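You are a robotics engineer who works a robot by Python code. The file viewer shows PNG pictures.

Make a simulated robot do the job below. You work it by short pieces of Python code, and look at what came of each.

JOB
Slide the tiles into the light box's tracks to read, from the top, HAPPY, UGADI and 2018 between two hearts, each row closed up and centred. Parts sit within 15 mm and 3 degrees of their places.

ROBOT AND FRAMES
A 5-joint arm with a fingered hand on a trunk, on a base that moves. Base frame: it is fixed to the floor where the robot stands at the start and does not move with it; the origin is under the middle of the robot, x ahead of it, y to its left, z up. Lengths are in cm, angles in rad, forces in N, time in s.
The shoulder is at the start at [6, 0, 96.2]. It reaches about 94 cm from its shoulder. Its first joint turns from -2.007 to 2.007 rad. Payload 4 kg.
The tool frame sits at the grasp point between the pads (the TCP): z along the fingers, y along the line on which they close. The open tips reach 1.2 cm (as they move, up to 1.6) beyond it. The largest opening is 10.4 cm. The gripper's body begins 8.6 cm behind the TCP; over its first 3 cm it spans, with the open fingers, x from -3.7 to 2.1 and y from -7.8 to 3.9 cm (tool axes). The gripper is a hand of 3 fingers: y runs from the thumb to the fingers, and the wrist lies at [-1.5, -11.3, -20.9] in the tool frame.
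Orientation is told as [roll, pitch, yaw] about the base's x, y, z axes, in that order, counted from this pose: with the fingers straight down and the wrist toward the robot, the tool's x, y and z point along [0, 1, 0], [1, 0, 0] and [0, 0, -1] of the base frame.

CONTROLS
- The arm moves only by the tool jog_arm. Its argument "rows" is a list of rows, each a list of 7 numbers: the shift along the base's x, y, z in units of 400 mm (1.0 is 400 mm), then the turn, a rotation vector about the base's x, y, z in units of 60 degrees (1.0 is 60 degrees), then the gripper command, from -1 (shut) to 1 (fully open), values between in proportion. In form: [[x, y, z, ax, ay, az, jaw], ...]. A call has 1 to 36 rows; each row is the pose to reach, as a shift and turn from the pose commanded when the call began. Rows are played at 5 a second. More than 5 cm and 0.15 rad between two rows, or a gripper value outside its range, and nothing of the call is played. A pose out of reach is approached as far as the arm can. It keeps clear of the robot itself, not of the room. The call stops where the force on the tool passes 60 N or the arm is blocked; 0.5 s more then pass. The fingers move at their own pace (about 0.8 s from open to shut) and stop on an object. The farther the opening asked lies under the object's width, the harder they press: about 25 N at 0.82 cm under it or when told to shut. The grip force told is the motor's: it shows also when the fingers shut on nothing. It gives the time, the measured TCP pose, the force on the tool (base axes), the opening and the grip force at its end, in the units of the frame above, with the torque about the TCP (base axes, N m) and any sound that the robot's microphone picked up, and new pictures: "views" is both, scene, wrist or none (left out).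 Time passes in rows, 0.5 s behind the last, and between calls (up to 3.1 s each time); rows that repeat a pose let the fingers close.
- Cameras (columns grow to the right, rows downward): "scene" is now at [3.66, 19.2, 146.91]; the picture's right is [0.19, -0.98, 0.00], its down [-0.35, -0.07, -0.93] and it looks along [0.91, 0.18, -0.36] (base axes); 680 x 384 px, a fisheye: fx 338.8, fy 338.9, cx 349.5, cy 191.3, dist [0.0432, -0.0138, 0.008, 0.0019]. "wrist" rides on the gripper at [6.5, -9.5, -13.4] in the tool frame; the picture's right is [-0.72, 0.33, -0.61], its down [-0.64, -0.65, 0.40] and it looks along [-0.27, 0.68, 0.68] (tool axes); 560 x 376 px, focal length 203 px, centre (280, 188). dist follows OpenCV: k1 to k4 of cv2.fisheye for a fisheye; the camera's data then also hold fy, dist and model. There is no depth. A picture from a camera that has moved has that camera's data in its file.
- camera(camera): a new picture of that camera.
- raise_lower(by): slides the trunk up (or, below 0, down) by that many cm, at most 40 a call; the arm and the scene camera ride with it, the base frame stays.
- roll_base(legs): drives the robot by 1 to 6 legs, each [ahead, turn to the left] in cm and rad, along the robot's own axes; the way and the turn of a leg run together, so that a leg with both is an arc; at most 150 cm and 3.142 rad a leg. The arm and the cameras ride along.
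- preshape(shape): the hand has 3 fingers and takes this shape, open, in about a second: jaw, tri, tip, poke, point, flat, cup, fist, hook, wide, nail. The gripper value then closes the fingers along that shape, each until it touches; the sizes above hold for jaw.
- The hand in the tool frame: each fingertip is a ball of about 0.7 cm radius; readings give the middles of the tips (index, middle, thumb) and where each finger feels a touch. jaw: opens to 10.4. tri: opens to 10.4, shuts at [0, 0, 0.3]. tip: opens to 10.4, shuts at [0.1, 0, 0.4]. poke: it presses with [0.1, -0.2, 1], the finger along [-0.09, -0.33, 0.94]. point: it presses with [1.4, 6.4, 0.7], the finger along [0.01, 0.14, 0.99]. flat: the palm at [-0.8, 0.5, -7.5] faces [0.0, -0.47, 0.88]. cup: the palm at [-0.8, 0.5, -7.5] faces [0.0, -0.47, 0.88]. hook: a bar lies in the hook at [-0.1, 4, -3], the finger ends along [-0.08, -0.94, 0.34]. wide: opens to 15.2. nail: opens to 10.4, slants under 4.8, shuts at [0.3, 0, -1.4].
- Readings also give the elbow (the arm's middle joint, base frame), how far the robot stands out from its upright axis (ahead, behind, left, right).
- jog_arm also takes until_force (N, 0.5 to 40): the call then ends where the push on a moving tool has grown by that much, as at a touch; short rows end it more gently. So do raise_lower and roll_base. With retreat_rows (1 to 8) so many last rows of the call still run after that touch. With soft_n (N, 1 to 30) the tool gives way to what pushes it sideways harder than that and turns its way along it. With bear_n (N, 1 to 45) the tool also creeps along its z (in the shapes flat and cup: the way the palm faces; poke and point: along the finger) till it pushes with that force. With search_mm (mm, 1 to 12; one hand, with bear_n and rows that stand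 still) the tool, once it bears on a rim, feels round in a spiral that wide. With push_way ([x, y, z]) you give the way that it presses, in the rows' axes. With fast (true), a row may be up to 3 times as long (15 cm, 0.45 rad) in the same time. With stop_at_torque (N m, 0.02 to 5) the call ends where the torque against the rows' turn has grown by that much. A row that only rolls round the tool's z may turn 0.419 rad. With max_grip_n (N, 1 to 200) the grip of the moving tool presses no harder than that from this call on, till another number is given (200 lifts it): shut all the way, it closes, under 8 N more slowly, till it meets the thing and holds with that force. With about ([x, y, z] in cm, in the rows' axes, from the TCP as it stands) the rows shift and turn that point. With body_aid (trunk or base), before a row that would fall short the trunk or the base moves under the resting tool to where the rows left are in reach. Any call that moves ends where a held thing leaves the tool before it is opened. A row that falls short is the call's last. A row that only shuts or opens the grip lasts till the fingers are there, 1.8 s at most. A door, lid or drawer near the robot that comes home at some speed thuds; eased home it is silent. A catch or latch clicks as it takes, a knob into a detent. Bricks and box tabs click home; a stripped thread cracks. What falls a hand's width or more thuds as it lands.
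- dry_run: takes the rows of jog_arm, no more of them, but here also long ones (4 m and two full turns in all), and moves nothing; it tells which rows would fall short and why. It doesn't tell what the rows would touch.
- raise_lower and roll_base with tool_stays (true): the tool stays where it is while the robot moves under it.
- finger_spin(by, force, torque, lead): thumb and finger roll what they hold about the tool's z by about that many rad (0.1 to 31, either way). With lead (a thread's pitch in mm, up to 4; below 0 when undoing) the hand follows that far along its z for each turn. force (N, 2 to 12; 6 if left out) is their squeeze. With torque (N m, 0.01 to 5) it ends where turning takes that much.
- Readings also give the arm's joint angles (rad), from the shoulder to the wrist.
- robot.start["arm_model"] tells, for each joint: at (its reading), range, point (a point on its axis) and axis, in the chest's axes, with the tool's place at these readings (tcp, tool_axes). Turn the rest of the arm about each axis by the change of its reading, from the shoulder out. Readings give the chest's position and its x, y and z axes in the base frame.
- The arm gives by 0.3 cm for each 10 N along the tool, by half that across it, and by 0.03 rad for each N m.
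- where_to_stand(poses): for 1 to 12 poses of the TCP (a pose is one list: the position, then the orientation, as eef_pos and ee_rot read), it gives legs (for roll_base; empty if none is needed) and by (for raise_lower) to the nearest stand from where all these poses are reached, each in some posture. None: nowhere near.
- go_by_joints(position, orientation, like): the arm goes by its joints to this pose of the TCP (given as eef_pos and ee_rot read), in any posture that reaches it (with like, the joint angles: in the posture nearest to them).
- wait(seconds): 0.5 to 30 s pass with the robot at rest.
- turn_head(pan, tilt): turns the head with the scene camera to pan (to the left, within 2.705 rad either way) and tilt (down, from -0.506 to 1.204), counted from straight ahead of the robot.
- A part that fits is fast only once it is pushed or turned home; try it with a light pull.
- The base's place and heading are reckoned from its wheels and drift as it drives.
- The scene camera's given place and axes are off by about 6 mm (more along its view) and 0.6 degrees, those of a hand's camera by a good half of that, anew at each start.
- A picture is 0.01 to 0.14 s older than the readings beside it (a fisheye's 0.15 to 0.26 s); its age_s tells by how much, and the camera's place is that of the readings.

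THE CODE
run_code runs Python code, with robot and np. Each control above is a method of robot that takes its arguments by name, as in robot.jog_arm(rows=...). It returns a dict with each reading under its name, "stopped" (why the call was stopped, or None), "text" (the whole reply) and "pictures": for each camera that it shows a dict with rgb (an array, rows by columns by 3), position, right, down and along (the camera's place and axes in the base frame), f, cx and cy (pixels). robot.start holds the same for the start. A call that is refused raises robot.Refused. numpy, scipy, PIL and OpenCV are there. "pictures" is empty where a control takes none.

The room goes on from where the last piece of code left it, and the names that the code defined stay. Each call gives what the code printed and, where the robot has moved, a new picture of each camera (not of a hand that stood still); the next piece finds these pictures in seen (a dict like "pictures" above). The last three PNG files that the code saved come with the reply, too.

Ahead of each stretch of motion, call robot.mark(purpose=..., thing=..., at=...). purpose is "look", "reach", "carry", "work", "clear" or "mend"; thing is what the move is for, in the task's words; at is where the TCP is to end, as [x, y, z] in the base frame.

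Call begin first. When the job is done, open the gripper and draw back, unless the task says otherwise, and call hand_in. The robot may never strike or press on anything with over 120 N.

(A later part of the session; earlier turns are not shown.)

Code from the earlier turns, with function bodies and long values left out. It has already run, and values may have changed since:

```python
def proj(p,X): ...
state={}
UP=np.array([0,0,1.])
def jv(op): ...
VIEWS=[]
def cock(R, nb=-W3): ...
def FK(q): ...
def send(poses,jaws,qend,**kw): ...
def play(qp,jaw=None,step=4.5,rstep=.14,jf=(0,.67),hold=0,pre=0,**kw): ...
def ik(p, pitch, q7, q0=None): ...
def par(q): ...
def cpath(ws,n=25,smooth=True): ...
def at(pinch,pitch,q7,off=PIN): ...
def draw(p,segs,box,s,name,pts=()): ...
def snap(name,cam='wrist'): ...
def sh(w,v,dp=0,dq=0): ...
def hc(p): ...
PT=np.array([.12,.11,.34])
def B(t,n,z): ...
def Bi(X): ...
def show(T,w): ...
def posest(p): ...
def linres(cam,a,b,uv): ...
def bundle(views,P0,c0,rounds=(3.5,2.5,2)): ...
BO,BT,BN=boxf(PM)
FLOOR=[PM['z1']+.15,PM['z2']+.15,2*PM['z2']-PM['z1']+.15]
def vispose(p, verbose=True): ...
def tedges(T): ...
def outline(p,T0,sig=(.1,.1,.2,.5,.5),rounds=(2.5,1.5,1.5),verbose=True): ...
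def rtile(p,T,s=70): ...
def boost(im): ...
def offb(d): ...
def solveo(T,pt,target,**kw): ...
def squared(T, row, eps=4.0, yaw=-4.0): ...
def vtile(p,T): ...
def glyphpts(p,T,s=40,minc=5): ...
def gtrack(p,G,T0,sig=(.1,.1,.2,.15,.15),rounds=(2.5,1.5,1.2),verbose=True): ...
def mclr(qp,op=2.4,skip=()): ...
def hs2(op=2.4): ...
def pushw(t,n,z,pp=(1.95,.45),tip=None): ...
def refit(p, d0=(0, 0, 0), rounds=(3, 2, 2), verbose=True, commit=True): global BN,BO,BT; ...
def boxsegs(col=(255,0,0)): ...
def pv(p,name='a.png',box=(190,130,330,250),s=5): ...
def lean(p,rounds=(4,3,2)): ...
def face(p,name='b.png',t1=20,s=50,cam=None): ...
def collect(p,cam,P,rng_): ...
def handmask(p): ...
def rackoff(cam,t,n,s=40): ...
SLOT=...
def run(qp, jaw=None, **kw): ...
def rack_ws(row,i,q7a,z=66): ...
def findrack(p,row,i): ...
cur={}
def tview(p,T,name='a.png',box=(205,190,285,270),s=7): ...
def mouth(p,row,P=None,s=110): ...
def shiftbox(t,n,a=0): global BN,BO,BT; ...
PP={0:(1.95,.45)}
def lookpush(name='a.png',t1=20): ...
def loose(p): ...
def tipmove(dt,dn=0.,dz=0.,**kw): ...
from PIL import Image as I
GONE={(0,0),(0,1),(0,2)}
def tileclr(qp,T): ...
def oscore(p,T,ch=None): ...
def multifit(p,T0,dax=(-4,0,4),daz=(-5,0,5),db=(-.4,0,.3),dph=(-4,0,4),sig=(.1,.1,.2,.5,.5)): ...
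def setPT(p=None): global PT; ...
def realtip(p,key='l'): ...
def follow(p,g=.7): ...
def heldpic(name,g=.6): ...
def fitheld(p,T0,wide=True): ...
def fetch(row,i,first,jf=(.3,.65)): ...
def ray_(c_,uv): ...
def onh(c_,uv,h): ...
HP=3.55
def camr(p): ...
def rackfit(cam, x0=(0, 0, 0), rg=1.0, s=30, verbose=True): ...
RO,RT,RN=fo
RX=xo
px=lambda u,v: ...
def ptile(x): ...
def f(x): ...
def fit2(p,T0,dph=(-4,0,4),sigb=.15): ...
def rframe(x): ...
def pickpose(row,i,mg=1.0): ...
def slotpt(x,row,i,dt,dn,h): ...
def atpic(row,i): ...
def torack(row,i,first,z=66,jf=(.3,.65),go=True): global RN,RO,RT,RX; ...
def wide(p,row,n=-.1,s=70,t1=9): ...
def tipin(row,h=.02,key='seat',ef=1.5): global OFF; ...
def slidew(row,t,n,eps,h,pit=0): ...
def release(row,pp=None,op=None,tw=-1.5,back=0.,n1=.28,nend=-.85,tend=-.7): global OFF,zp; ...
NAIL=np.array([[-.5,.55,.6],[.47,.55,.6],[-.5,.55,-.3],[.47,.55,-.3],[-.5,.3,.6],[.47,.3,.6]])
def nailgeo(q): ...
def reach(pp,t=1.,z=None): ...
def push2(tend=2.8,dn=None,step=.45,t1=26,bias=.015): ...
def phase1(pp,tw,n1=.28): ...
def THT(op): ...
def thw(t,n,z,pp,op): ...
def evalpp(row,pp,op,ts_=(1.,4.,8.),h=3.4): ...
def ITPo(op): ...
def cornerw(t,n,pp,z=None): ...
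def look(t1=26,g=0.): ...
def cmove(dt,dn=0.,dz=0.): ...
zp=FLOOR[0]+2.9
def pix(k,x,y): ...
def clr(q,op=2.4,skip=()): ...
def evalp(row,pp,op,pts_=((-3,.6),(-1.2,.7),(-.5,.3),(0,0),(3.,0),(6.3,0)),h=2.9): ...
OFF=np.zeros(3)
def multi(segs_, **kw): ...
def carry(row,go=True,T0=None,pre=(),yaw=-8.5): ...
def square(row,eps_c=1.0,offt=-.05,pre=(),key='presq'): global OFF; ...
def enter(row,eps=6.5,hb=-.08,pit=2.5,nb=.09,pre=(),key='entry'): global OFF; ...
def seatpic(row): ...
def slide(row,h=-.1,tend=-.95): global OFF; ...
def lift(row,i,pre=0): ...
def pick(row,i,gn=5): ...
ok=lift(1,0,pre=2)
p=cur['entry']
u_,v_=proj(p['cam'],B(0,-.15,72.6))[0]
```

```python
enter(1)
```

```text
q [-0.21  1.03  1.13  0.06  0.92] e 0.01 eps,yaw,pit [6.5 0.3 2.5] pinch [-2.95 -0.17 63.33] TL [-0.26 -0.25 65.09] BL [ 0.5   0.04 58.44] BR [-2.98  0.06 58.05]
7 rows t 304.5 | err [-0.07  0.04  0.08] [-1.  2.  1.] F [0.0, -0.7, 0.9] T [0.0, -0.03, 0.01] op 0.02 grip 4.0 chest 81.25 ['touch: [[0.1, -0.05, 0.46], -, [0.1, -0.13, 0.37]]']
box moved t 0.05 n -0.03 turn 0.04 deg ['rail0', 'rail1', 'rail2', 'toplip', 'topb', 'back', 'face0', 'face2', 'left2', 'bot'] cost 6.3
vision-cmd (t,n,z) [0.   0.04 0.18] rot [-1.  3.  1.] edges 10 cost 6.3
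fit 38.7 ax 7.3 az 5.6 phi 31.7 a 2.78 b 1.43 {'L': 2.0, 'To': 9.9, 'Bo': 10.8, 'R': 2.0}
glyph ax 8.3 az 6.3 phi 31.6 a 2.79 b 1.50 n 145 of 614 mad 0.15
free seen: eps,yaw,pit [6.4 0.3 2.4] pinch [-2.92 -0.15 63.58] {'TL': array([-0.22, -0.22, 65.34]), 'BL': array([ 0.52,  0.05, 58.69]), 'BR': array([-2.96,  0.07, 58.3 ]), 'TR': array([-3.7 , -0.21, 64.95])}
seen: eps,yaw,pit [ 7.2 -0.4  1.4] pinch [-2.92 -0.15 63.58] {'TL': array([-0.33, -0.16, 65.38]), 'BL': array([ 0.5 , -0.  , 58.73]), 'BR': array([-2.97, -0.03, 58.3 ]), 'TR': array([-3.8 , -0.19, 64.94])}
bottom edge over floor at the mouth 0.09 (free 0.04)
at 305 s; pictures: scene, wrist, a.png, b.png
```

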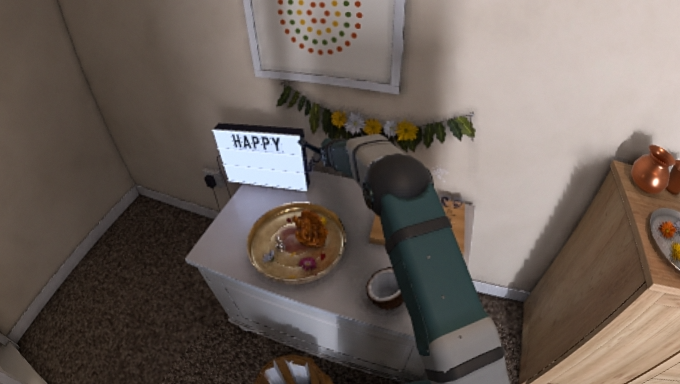

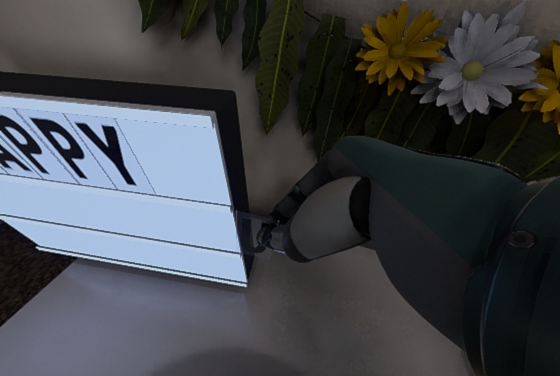

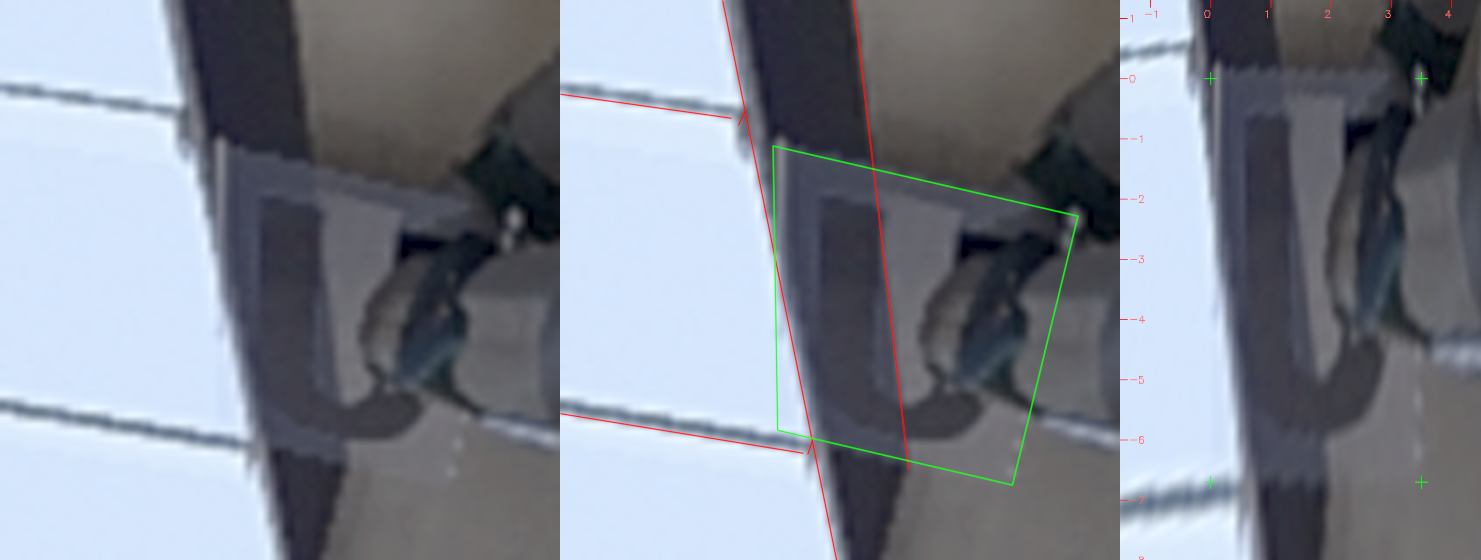

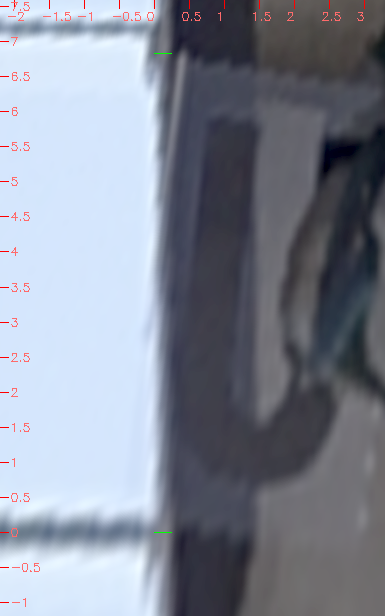

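```python
def tipin(row,h=-.1,key='seat'):
    global OFF
    p=cur[key];T=cur['T'];OFF=p['off']*.6+.4*(.09*BN+.12*UP)
    t0=Bi(p['vp']+p['vR']@PT)[0];w=par(state['qc'])
    ws=[sh(w,(h-.04-cur['h'][1])*UP+.03*BN),slidew(row,t0+.02,.07,5.3,h-.04,0.),slidew(row,-2.3,.08,2.8,h,0)]
    show(T,ws[1]);show(T,ws[-1])
    r=play(cpath(ws),step=.3,rstep=.04,until_force=2.5)
    seatpic(row)
tipin(1)
```

```text
q [-0.21  1.05  1.07  0.15  0.92] e 0.01 eps,yaw,pit [ 5.3 -0.2  0. ] pinch [-2.89  0.01 63.29] TL [-0.16  0.02 65.  ] BL [ 0.46  0.02 58.33] BR [-3.03  0.01 58.  ]
q [-0.22  1.07  1.02  0.2   0.87] e 0.01 eps,yaw,pit [2.8 2.2 0. ] pinch [-2.29  0.02 63.47] TL [ 0.5  -0.08 65.06] BL [ 0.83 -0.08 58.36] BR [-2.66  0.05 58.19]
6 rows t 306.3 | err [-0.17 -0.21  0.12] [ 12.   1. -12.] F [-0.8, -1.6, 2.3] T [0.01, -0.02, -0.02] op 0.02 grip 4.3 chest 81.25 ['touch: [[0.07, 0.0, 0.44], -, [0.08, -0.08, 0.22]]', "stopped in row 6: the force on the tool changed by as much as was asked; the commanded pose now lies on the row's line, as far along as the tool got"]
box moved t -0.05 n 0.07 turn -0.03 deg ['rail0', 'rail1', 'rail2', 'toplip', 'topb', 'back', 'face0', 'face2', 'left2', 'bot'] cost 7.1
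vision-cmd (t,n,z) [0.04 0.06 0.01] rot [-0. -1.  1.] edges 10 cost 7.3
fit 43.1 ax 8.9 az 4.7 phi 29.1 a 2.72 b 1.32 {'L': 8.9, 'To': 5.8, 'Bo': 9.4, 'R': 2.0}
glyph ax 10.9 az 6.3 phi 29.1 a 2.78 b 1.46 n 152 of 614 mad 0.19
free seen: eps,yaw,pit [ 3.3  1.5 -0.3] pinch [-2.49  0.08 63.62] {'TL': array([ 0.29,  0.01, 65.23]), 'BL': array([ 0.67, -0.03, 58.55]), 'BR': array([-2.82,  0.06, 58.34]), 'TR': array([-3.2 ,  0.1 , 65.03])}
seen: eps,yaw,pit [6.5 2.3 0. ] pinch [-2.49  0.08 63.62] {'TL': array([ 0.08, -0.03, 65.31]), 'BL': array([ 0.84, -0.03, 58.65]), 'BR': array([-2.64,  0.11, 58.26]), 'TR': array([-3.39,  0.11, 64.91])}
bottom edge over floor at the mouth -0.03 (free -0.08)
at 306 s; pictures: scene, wrist, a.png, b.png
```

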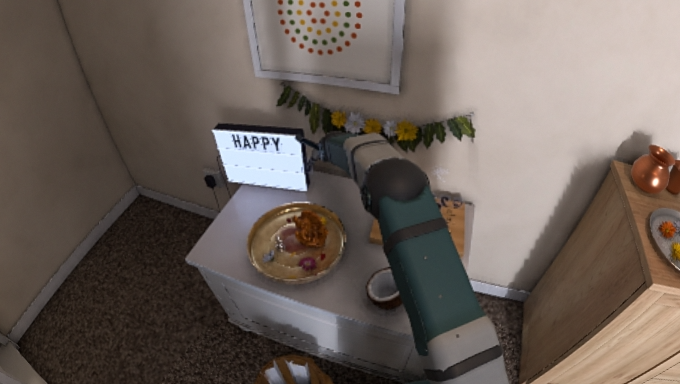

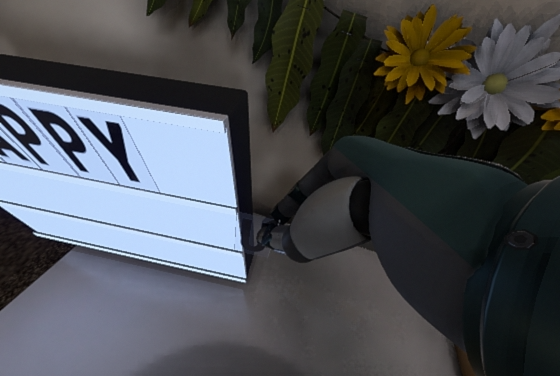

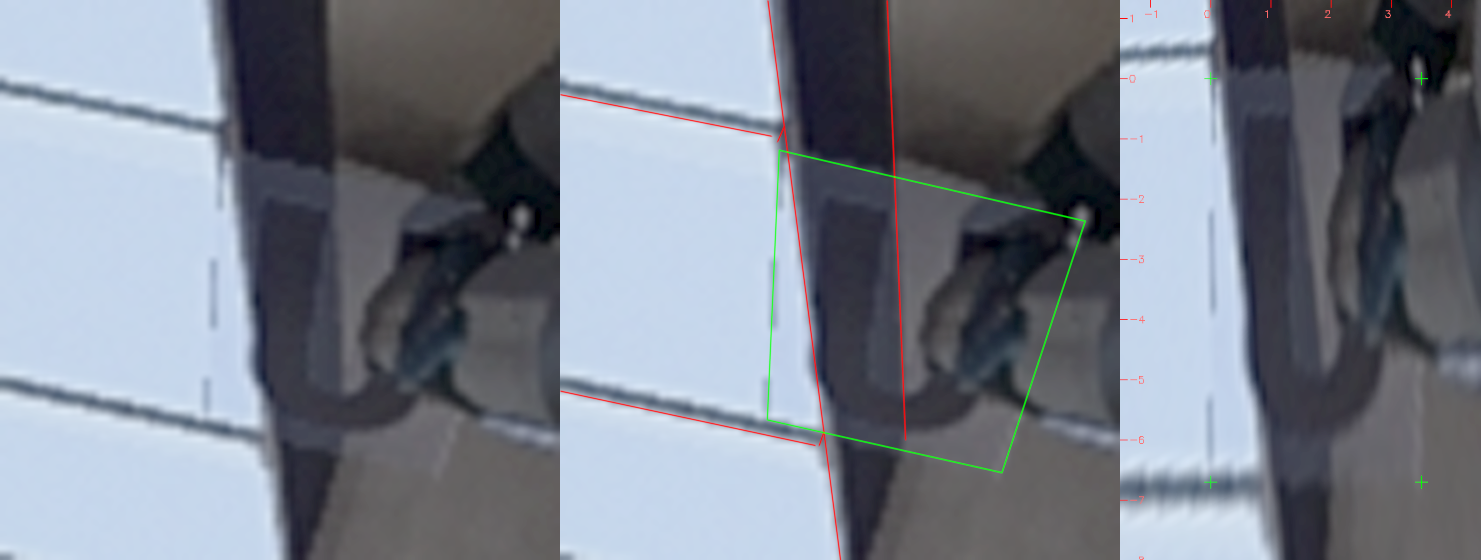

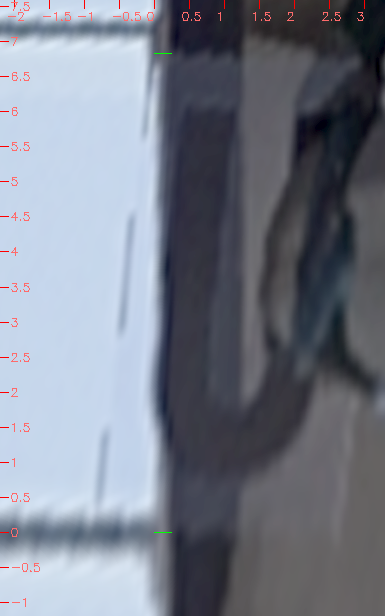

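```python
def slide2(row,h=.07,tend=-.95,key='seat'):
    global OFF
    p=cur[key];T=cur['T'];OFF=p['off'].copy();t0=Bi(p['vp']+p['vR']@PT)[0]
    ws=[slidew(row,t0+.15,.06,3.0,h),slidew(row,-1.6,.02,2.6,h+.02),slidew(row,tend,-.03,2.6,h+.03)]
    show(T,ws[0]);show(T,ws[-1])
    r=play(cpath(ws),step=.33,rstep=.04,until_force=2.5,hold=1)
    p=heldpic('in',.6);vtile(p,T);tview(p,T);I.fromarray(mouth(p,row,s=70)).save('b.png')
slide2(1,tend=-.9)
```

```text
q [-0.22  1.06  1.03  0.2   0.88] e 0.01 eps,yaw,pit [3. 2. 0.] pinch [-2.38  0.01 63.77] TL [ 0.41 -0.09 65.37] BL [ 0.76 -0.09 58.68] BR [-2.73  0.03 58.5 ]
q [-0.23  1.09  0.97  0.23  0.87] e 0.01 eps,yaw,pit [2.6 3.2 0. ] pinch [-0.93 -0.08 63.88] TL [ 1.87 -0.24 65.46] BL [ 2.17 -0.24 58.77] BR [-1.32 -0.05 58.61]
8 rows t 308.3 | err [-0.04  0.03 -0.09] [-5.  1.  2.] F [0.4, -0.4, 1.5] T [-0.02, 0.01, -0.02] op 0.02 grip 4.2 chest 81.25 ['touch: [[0.04, 0.01, 0.44], -, [0.07, -0.13, 0.33]]']
box moved t 0.01 n -0.04 turn 0.08 deg ['rail0', 'rail1', 'rail2', 'toplip', 'topb', 'back', 'face0', 'face2', 'left2', 'bot'] cost 9.4
vision-cmd (t,n,z) [-0.03  0.06 -0.01] rot [-5. -0.  3.] edges 10 cost 9.3
seen: eps,yaw,pit [2.4 3.3 0.2] pinch [-0.97  0.   63.88] {'TL': array([ 1.83, -0.17, 65.45]), 'BL': array([ 2.11, -0.15, 58.75]), 'BR': array([-1.38,  0.05, 58.61]), 'TR': array([-1.66,  0.03, 65.3 ])}
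at 308 s; pictures: scene, wrist, a.png, b.png
```

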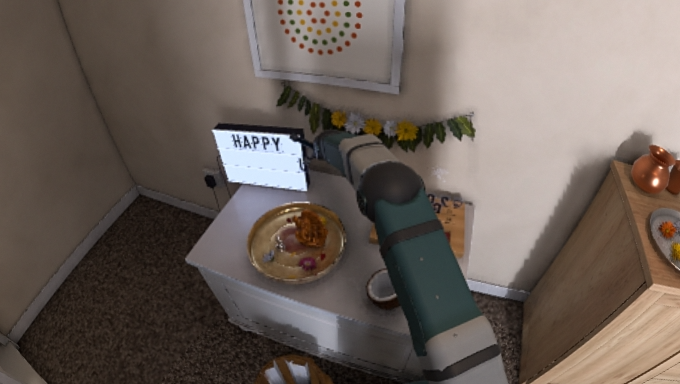

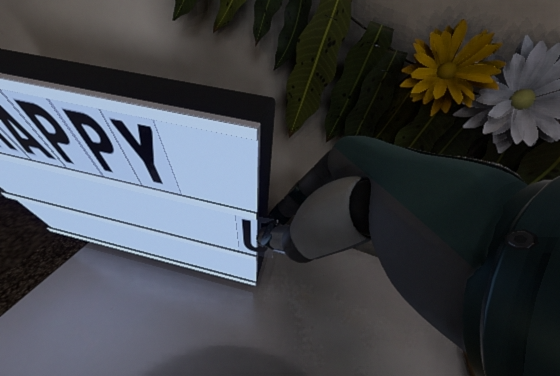

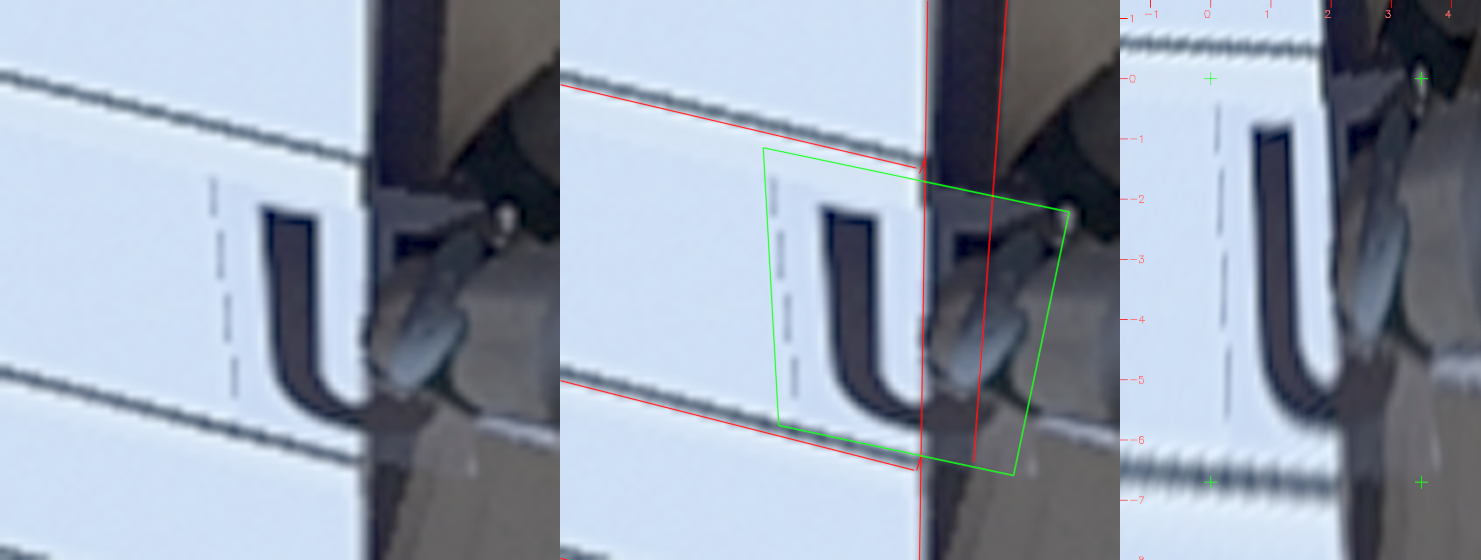

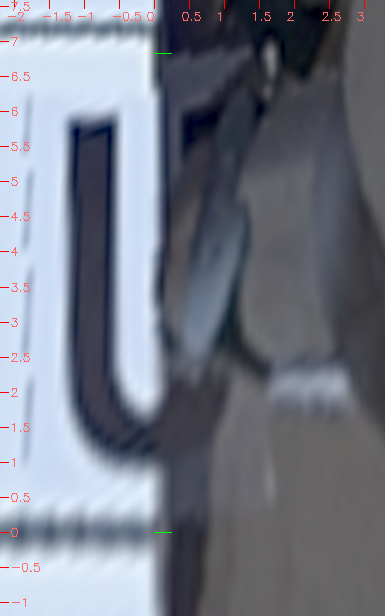

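```python
OPP=9.6;ITP=ITPo(OPP);NC=ITP+NAIL[0];PP[1]=(2.15,-.45);PP[2]=(2.5,-1.0)
def tclr(q,op,row,tw):
    p,R=FK(q);o=[]
    for nm,(c_,r_) in hs2(op).items():
        t,n,z=Bi(p+R@np.array(c_));o.append((round(float(np.linalg.norm([max(tw-t,0),n+.08,max(abs(z-FLOOR[row]-3.35)-3.35,0)])-r_),2),nm))
    return sorted(o)[:2]
def phase1(pp,tw,n1=.2):
    w=pushw(-.8,-.4,zp,pp);g=nailgeo(ik(w[:3],*w[3:])[0]);N=(g[4]@NAIL.T).T;dp,ld=(N[0],N[1]);sl=(ld[0]-dp[0])/(dp[1]-ld[1])
    def tcl(n,cl):return -cl-(ld[0]-max(0,-n-ld[1])*sl)
    n2=-ld[1]-.02;n3=-(dp[1]-.3);n4=-dp[1]
    return [(tw-.6,n1),(min(-1.2,tcl(n2,.06)-.3),n2+.25),(tcl(n2,.08),n2),(tcl(n3,.15),n3),(tcl(n4,.22),n4)],N
row=1;zp=FLOOR[1]+2.9;OFF=np.zeros(3)
pl,N=phase1(PP[1],-1.65);print(N.round(2),np.round(pl,2))
for t,n in [(-3.4,.25)]+pl:
    w=pushw(t,n,zp,PP[1]);q=ik(w[:3],*w[3:])[0];print('%.2f %.2f'%(t,n),tclr(q,OPP,1,max(-1.65,t+.65)),clr(q,OPP,skip=('i1',))['box'],clr(q,OPP)['idol'],Bi(FK(q)[0]+FK(q)[1]@np.array(hs2(OPP)['i2'][0])))
```

```text
[[ 0.09  0.93 -0.2 ]
 [ 0.71  0.27 -0.56]
 [ 0.11  0.52  0.6 ]
 [ 0.73 -0.14  0.25]
 [-0.1   0.79 -0.27]
 [ 0.52  0.13 -0.62]] [[-2.25  0.2 ]
 [-1.2  -0.04]
 [-0.77 -0.29]
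 [-0.52 -0.63]
 [-0.31 -0.93]]
-3.40 0.25 [(0.95, 'i1'), (1.25, 'i2')] (2.7, 'i2') (2.3, 'cam') [-3.28 -1.48 64.33]
-2.25 0.20 [(-0.02, 'i1'), (0.65, 'i2')] (1.7, 'i2') (2.3, 'cam') [-2.15 -1.53 64.33]
-1.20 -0.04 [(0.15, 'i1'), (0.89, 'i2')] (1.1, 'i2') (2.3, 'cam') [-1.13 -1.77 64.33]
-0.77 -0.29 [(0.36, 'i1'), (1.13, 'i2')] (1.1, 'i2') (2.3, 'cam') [-0.71 -2.02 64.33]
-0.52 -0.63 [(0.66, 'i1'), (1.46, 'i2')] (1.3, 'i2') (2.3, 'cam') [-0.47 -2.36 64.33]
-0.31 -0.93 [(0.94, 'i1'), (1.75, 'i2')] (1.6, 'i2') (2.3, 'cam') [-0.26 -2.66 64.33]
at 308 s; pictures: none, as the robot has not moved
```

```python
def release(row,tw,n1=.3,back=0.):
    global OFF,zp
    setPT();OFF=.03*BN;zp=FLOOR[row]+(2.9 if row<2 else 3.6);w0=par(state['qc']);pp=PP[row]
    wS=pushw(tw-1.6,n1+.05,zp,pp);w1=sh(w0,-back*BT);wm=sh(w1,-1.9*BT-.2*BN)
    pl,N=phase1(pp,tw,n1)
    w2=[pushw(t,n-e,zp,pp) for (t,n),e in zip(pl,(0,.08,.12,.12,.1))]
    ppm=(wm[3:]+wS[3:])/2;wmid=at(B(tw-2.2,.9,zp+1.4),*ppm,ITPo(6.5))
    sg=([dict(ws=[w1],hold=1)] if back else [])+[dict(jaw=jv(2.8),hold=1),dict(ws=[wm,wmid,wS],step=2.2,jaw=jv(OPP),jf=(.15,.8)),dict(ws=w2,step=.4)]
    qs,n_=multi(sg,dry=True);c_=mclr(qs[(30 if back else 4)+20:],7.,skip=('i1',));print(n_,c_,min(tclr(q,OPP,row,tw)[0] for q in qs[-170:-128]))
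    assert min(v[0] for v in c_.values())>-.2
    robot.mark(purpose='work',thing='let go of the tile and push it along its track',at=[float(x) for x in w2[-1][:3]])
    r=multi(sg);look(t1=24,g=.7)
release(1,-1.65)
```

```text
26 {'box': (1.7, 'i2'), 'wall': (2.1, 'i2'), 'idol': (2.3, 'cam'), 'plate': (4.5, 'thumb'), 'table': (7.2, 'thumb'), 'coco': (19.3, 'wr')} (0.75, 'i1')
26 rows t 314.8 | err [ 0.01  0.04 -0.03] [-6.  6.  3.] F [0.6, 0.3, -0.8] T [-0.02, 0.01, -0.02] op 9.51 grip 0.1 chest 81.25 []
box moved t 0.49 n -1.02 turn -2.67 deg ['rail0', 'rail1', 'rail2', 'back', 'left1', 'face2', 'left2', 'bot'] cost 14.2
vision-cmd (t,n,z) [-0.14  0.18  0.06] rot [-8.  5. 12.] edges 8 cost 30.3
nail corner [-0.57  0.9  61.25] by reading [-0.75  0.76 61.11] tips [0.06 5.21 0.44]
at 315 s; pictures: scene, wrist, a.png
```

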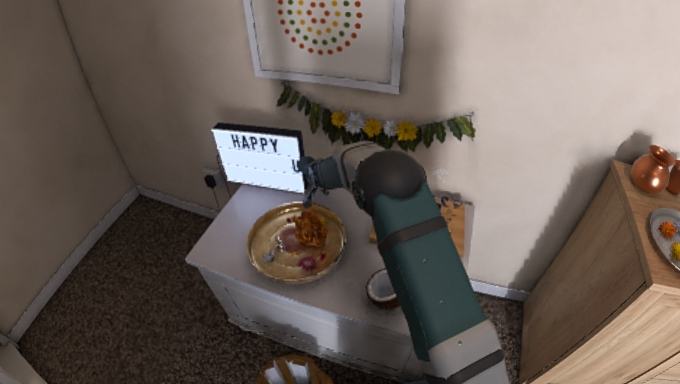

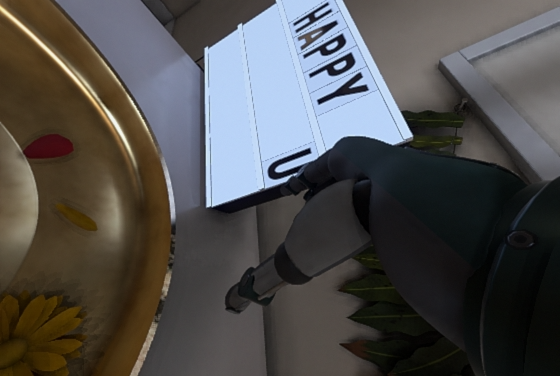

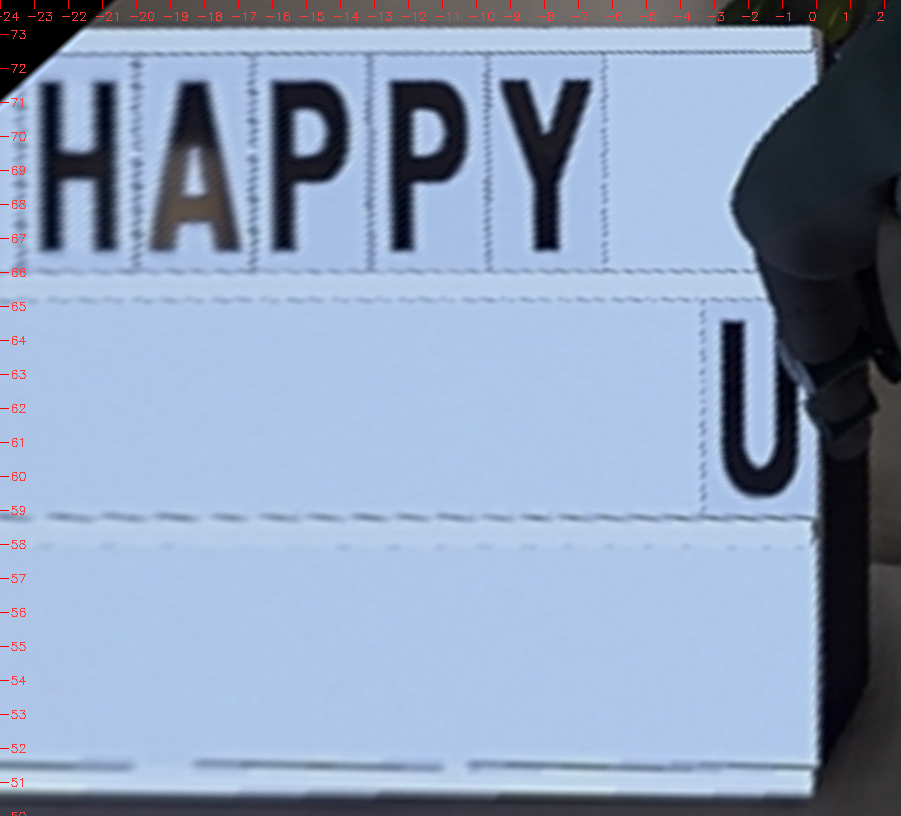

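```python
look(t1=24,g=1.)
print('OFF',OFF,'zp',zp,'NC',NC,'ITP',ITP,'NAIL',NAIL,'par',par(state['qc']))
pl,N=phase1(PP[1],-1.65,.3);print(np.round(pl,2));print(N.round(2))
g=nailgeo(state['qc']);print(g[:4])
p=cur['push'];I.fromarray(mouth(p,1,s=70)).save('b.png')
```

```text
box moved t 0.14 n -0.31 turn -0.81 deg ['rail0', 'rail1', 'rail2', 'back', 'left1', 'face2', 'left2', 'bot'] cost 13.9
vision-cmd (t,n,z) [0.07 0.   0.01] rot [-4.  6.  4.] edges 8 cost 13.9
nail corner [-0.57  0.91 61.24] by reading [-0.75  0.77 61.11] tips [0.06 5.21 0.44]
OFF [ 0.02 -0.02  0.  ] zp 61.48394591027709 NC [-0.48  6.02  0.98] ITP [0.02 5.47 0.38] NAIL [[-0.5   0.55  0.6 ]
 [ 0.47  0.55  0.6 ]
 [-0.5   0.55 -0.3 ]
 [ 0.47  0.55 -0.3 ]
 [-0.5   0.3   0.6 ]
 [ 0.47  0.3   0.6 ]] par [137.52  11.77  60.34   2.15  -0.45]
[[-2.25  0.3 ]
 [-1.2   0.  ]
 [-0.79 -0.25]
 [-0.54 -0.62]
 [-0.36 -0.92]]
[[ 0.14  0.92 -0.2 ]
 [ 0.72  0.23 -0.56]
 [ 0.14  0.51  0.6 ]
 [ 0.72 -0.18  0.25]
 [-0.06  0.79 -0.27]
 [ 0.52  0.1  -0.62]]
(array([0.14, 0.92]), np.float64(50.02782291603847), np.float64(0.7222385176553007), array([ 0.14,  0.92, -0.2 ]))
at 315 s; pictures: a.png, b.png
```

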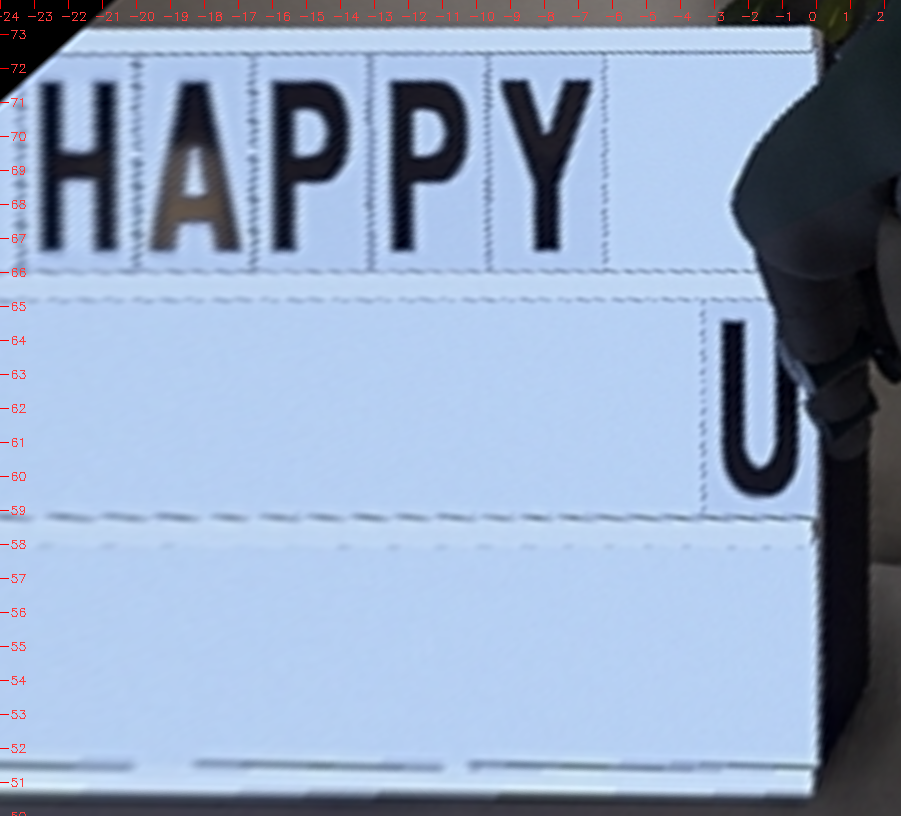

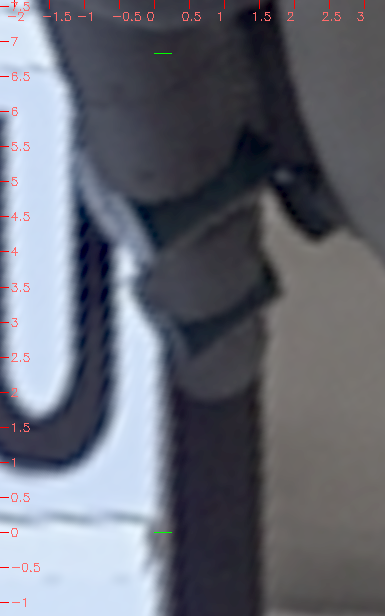

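```python
p=cur['push'];cam=hc(p)
def nailsegs(c,col):
    N=c+NAIL;return [(N[a],N[b],col) for a,b in((0,1),(2,3),(0,2),(1,3),(0,4),(1,5),(4,5))]
uv=proj(cam,ITP)[0];print(uv)
x0,y0=int(uv[0])-25,int(uv[1])-25
im1=boost(draw(cam,nailsegs(ITP,(255,0,0)),(x0,y0,x0+50,y0+50),12,None))
im2=boost(draw(cam,nailsegs(p['tips'][0],(0,255,0)),(x0,y0,x0+50,y0+50),12,None))
I.fromarray(np.hstack([im1,im2])).save('a.png')
I.fromarray(boost(p['rgb'])).resize((1120,752)).save('b.png')
for v in VIEWS[-60:]:
    if v['name']=='push':print(v['tips'].round(2).tolist())
```

```text
[288.32 186.86]
[[-0.05, 5.04, 0.35], [-0.89, -0.41, -4.72], [0.01, -5.1, 0.32]]
[[0.05, 4.94, 0.46], [-0.89, -0.41, -4.72], [0.01, -5.1, 0.32]]
[[0.03, 4.99, 0.37], [-0.91, -0.41, -4.7], [0.0, -5.08, 0.27]]
[[0.03, 4.99, 0.37], [-0.91, -0.41, -4.7], [0.0, -5.08, 0.27]]
[[-0.17, 5.02, 0.41], [-0.8, -0.44, -4.66], [0.04, -5.03, 0.27]]
[[0.06, 4.91, 0.38], [-0.8, -0.44, -4.66], [0.04, -5.03, 0.27]]
[[0.04, 4.97, 0.4], [-0.89, -0.4, -4.69], [0.03, -5.05, 0.3]]
[[0.04, 4.97, 0.4], [-0.89, -0.4, -4.69], [0.03, -5.05, 0.3]]
[[-0.01, 4.91, 0.35], [-0.89, -0.4, -4.69], [0.03, -5.05, 0.3]]
[[-0.01, 4.91, 0.35], [-0.89, -0.4, -4.69], [0.03, -5.05, 0.3]]
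[[0.1, 5.05, 0.42], [-0.89, -0.4, -4.69], [0.03, -5.05, 0.3]]
[[-0.14, 4.92, 0.45], [-0.89, -0.4, -4.69], [0.03, -5.05, 0.3]]
[[-0.01, 4.92, 0.41], [-0.89, -0.4, -4.69], [0.03, -5.05, 0.3]]
[[-0.01, 4.92, 0.41], [-0.89, -0.4, -4.69], [0.03, -5.05, 0.3]]
[[0.0, 4.96, 0.39], [-0.89, -0.4, -4.69], [0.03, -5.05, 0.3]]
[[0.0, 4.96, 0.39], [-0.89, -0.4, -4.69], [0.03, -5.05, 0.3]]
[[-0.07, 4.88, 0.39], [-0.89, -0.4, -4.69], [0.03, -5.05, 0.3]]
[[0.06, 5.21, 0.44], [-1.0, -0.46, -4.75], [0.03, -5.56, 0.3]]
[[0.06, 5.21, 0.44], [-1.0, -0.46, -4.75], [0.03, -5.56, 0.3]]
at 315 s; pictures: a.png, b.png
```

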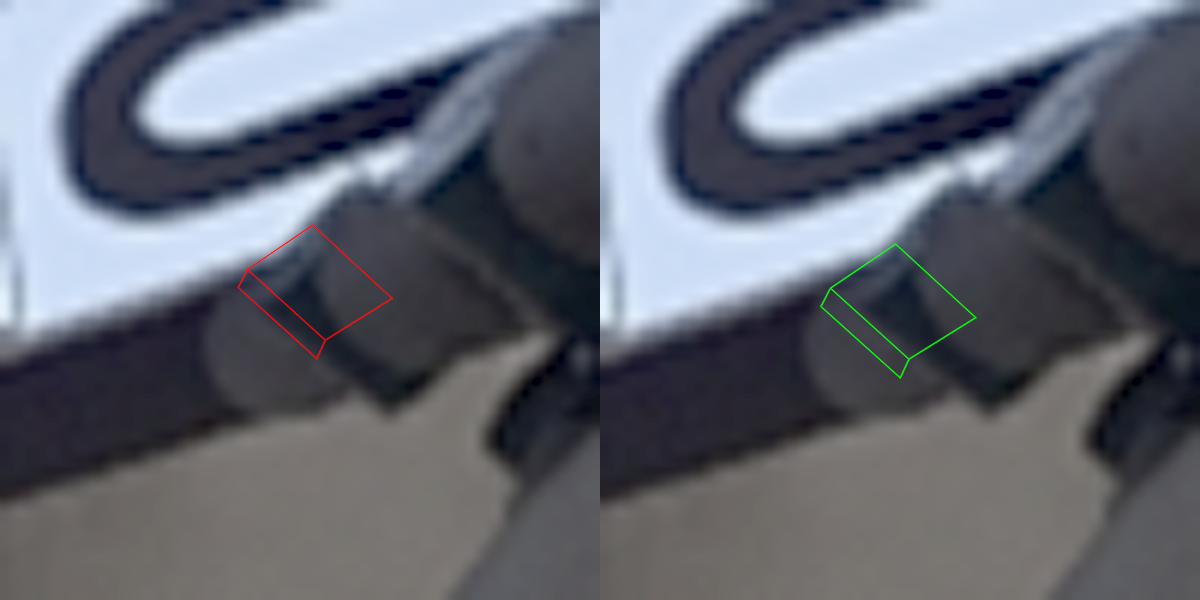

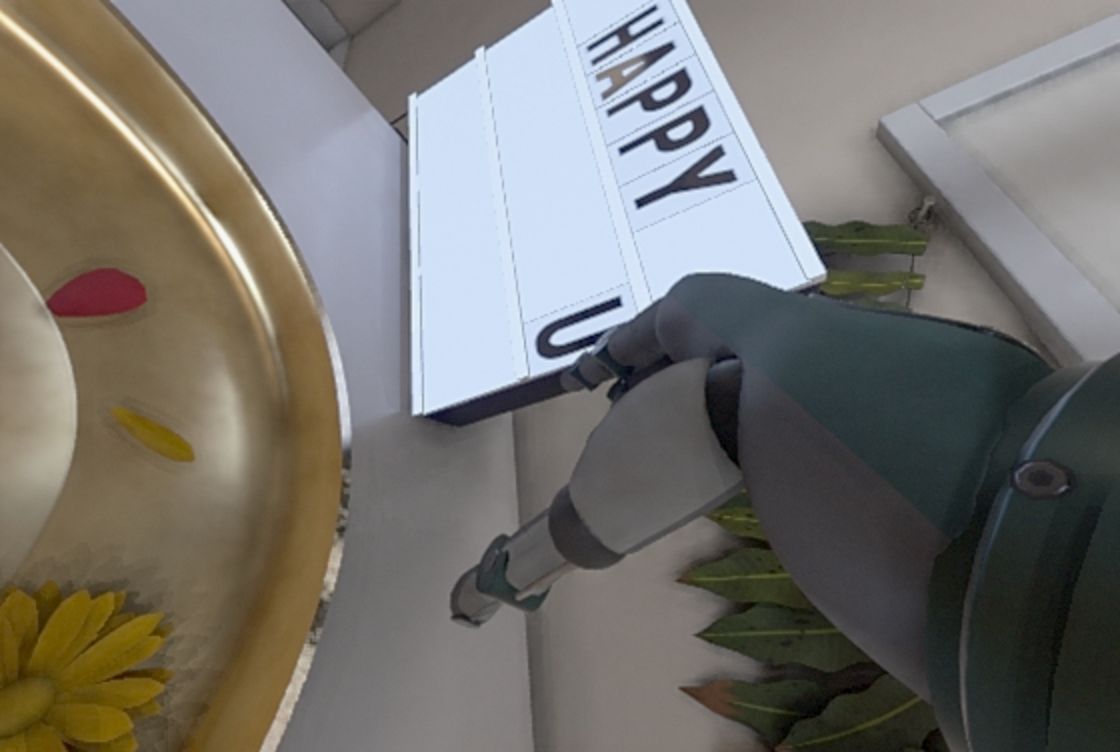

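```python
print(clr(state['qc'],OPP));print(nailgeo(state['qc'])[4].round(2));print(state['r']['text'])
```

```text
{'box': (0.3, 'i1'), 'wall': (10.8, 'i1'), 'idol': (2.3, 'cam'), 'plate': (4.1, 'thumb'), 'table': (6.9, 'thumb'), 'coco': (20.0, 'wr')}
[[ 0.6   0.8   0.  ]
 [-0.71  0.53  0.45]
 [-0.36  0.27 -0.89]]
time: 314.8
eef_pos: [137.53, 11.81, 60.31]
ee_rot: [-0.392, -0.269, 0.303]
force: [0.6, 0.3, -0.8]
torque: [-0.02, 0.01, -0.02]
opening: 9.51
finger_force: 0.1
shape: tip
fingertips: [[0.06, 5.21, 0.44], [-1.0, -0.46, -4.75], [0.03, -5.56, 0.3]]
joint angles: [-0.274, 0.967, 0.0, 1.335, 0.0, -0.147, -0.456]
elbow: [91.34, 15.19, 97.48]
joints allow a turn about the tool's z of: [0.0, 0.0]
trunk travel left (down, up): [-32.6, 66.4]
robot x, y, heading: [55.93, 19.5, -0.343]
stands out: [85.0, 28.6, 32.6, 32.6]
chest position: [55.63, 19.39, 81.25]
chest axes: [[0.9412, -0.3379, -0.0001], [0.3379, 0.9412, -0.0002], [0.0001, 0.0001, 1.0]]
head pan, tilt: [-0.101, 0.75]
stops so far: 1
at 315 s; pictures: none, as the robot has not moved
```

```python
robot.mark(purpose='mend',thing="free the fingertip from the light box's end",at=[float(x) for x in cmove(.05,-.93)[:3]])
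r=play(cpath([cmove(-.45,-.05,.1),cmove(-.55,-.85,.2),cmove(.0,-.95,.25)]),step=.4,hold=1)
look(t1=24,g=.7)
```

```text
7 rows t 316.4 | err [-0.04 -0.01  0.04] [-4.  6.  0.] F [-0.3, -0.4, -0.6] T [0.0, 0.0, -0.03] op 9.51 grip 0.1 chest 81.25 []
box moved t -0.02 n -0.00 turn -0.03 deg ['rail0', 'rail1', 'rail2', 'back', 'left1', 'face2', 'left2', 'bot'] cost 13.3
vision-cmd (t,n,z) [ 0.   -0.03  0.01] rot [-2.  7.  1.] edges 8 cost 13.3
nail corner [-0.61 -0.04 61.5 ] by reading [-0.65 -0.18 61.49] tips [0.1  5.37 0.33]
at 316 s; pictures: scene, wrist, a.png
```

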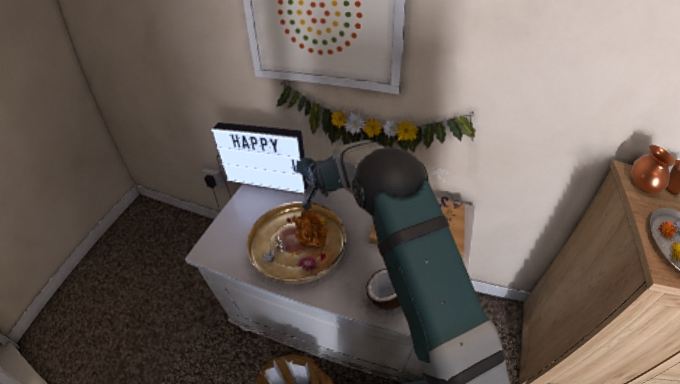

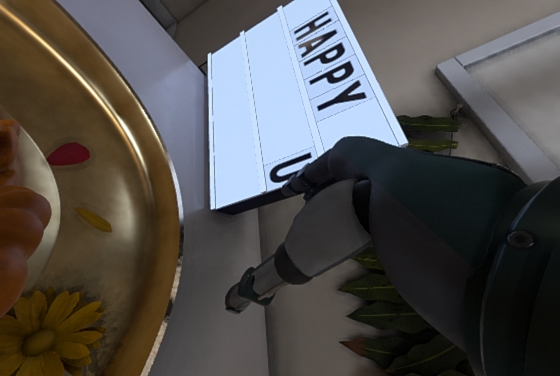

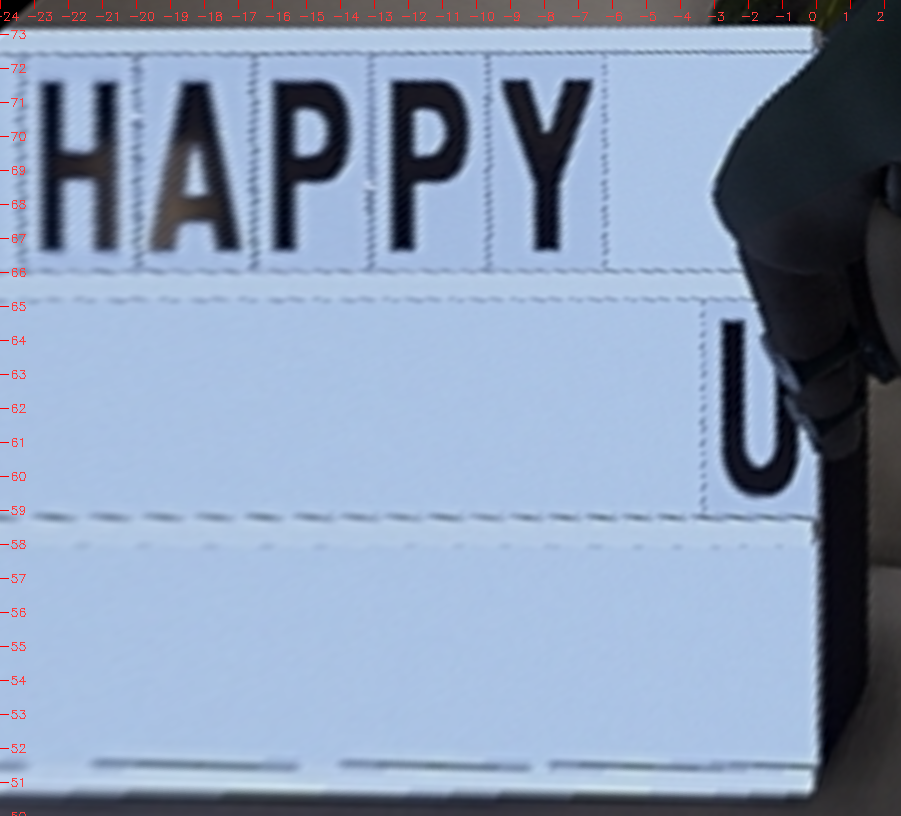

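```python
robot.mark(purpose='work',thing='push tile U along its track',at=[float(x) for x in cmove(3.5,.12)[:3]])
r=play(cpath([cmove(.4,.05),cmove(1.6,.08)]),step=.4,until_force=2.5)
look(t1=24,g=.7)
```

```text
5 rows t 317.9 | err [ 0.25  0.1  -0.  ] [-7.  1.  6.] F [-1.0, 0.1, 0.3] T [-0.01, 0.01, 0.0] op 9.52 grip 0.0 chest 81.25 ['touch: [[-0.48, 6.21, 0.7], -, -]']
box moved t 0.02 n 0.24 turn 0.48 deg ['rail0', 'rail1', 'rail2', 'back', 'left0', 'face1', 'left1', 'face2', 'left2', 'bot'] cost 14.5
vision-cmd (t,n,z) [ 0.18  0.09 -0.07] rot [-6.  0.  5.] edges 10 cost 15.1
nail corner [ 1.15 -0.08 61.46] by reading [ 1.19 -0.   61.59] tips [-0.06  5.58  0.3 ]
at 318 s; pictures: scene, wrist, a.png
```

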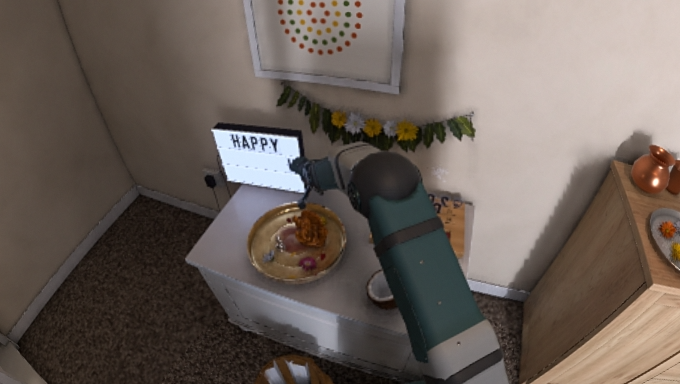

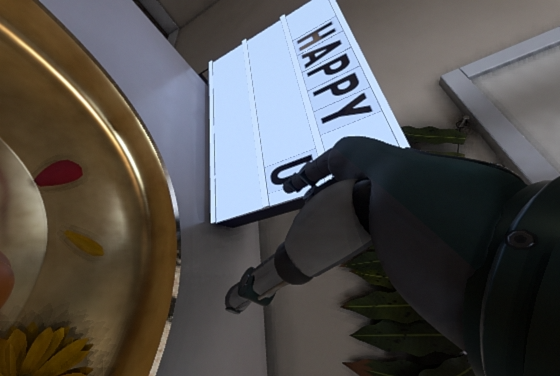

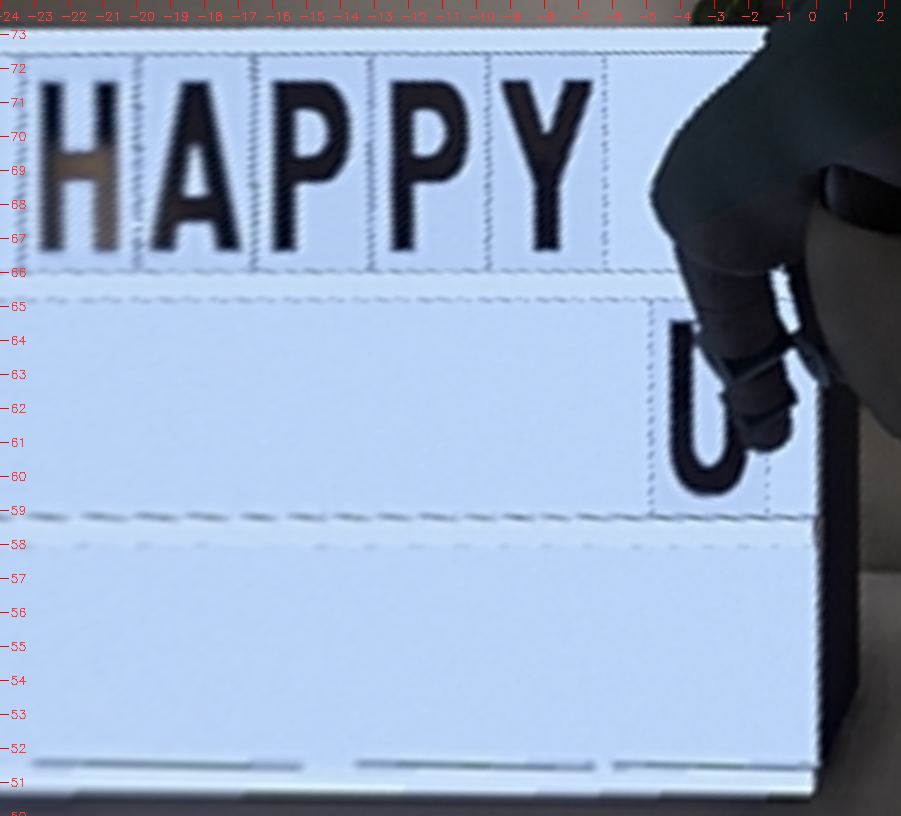

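```python
r=play(cpath([cmove(1.55,.05)]),step=.4,until_force=2.5)
look(t1=24,g=.8)
```

```text
5 rows t 319.2 | err [-0.1  -0.07 -0.16] [-6. -0.  0.] F [-0.2, -0.2, 0.1] T [0.01, -0.01, 0.02] op 9.23 grip 0.0 chest 81.25 []
box moved t -0.15 n 0.11 turn 0.26 deg ['rail0', 'rail1', 'rail2', 'back', 'left0', 'left1', 'face2', 'left2', 'bot'] cost 14.5
vision-cmd (t,n,z) [-0.07  0.02 -0.2 ] rot [-4.  1.  1.] edges 9 cost 14.6
nail corner [ 2.58 -0.12 61.32] by reading [ 2.66 -0.17 61.44] tips [0.06 5.54 0.25]
at 319 s; pictures: scene, wrist, a.png
```

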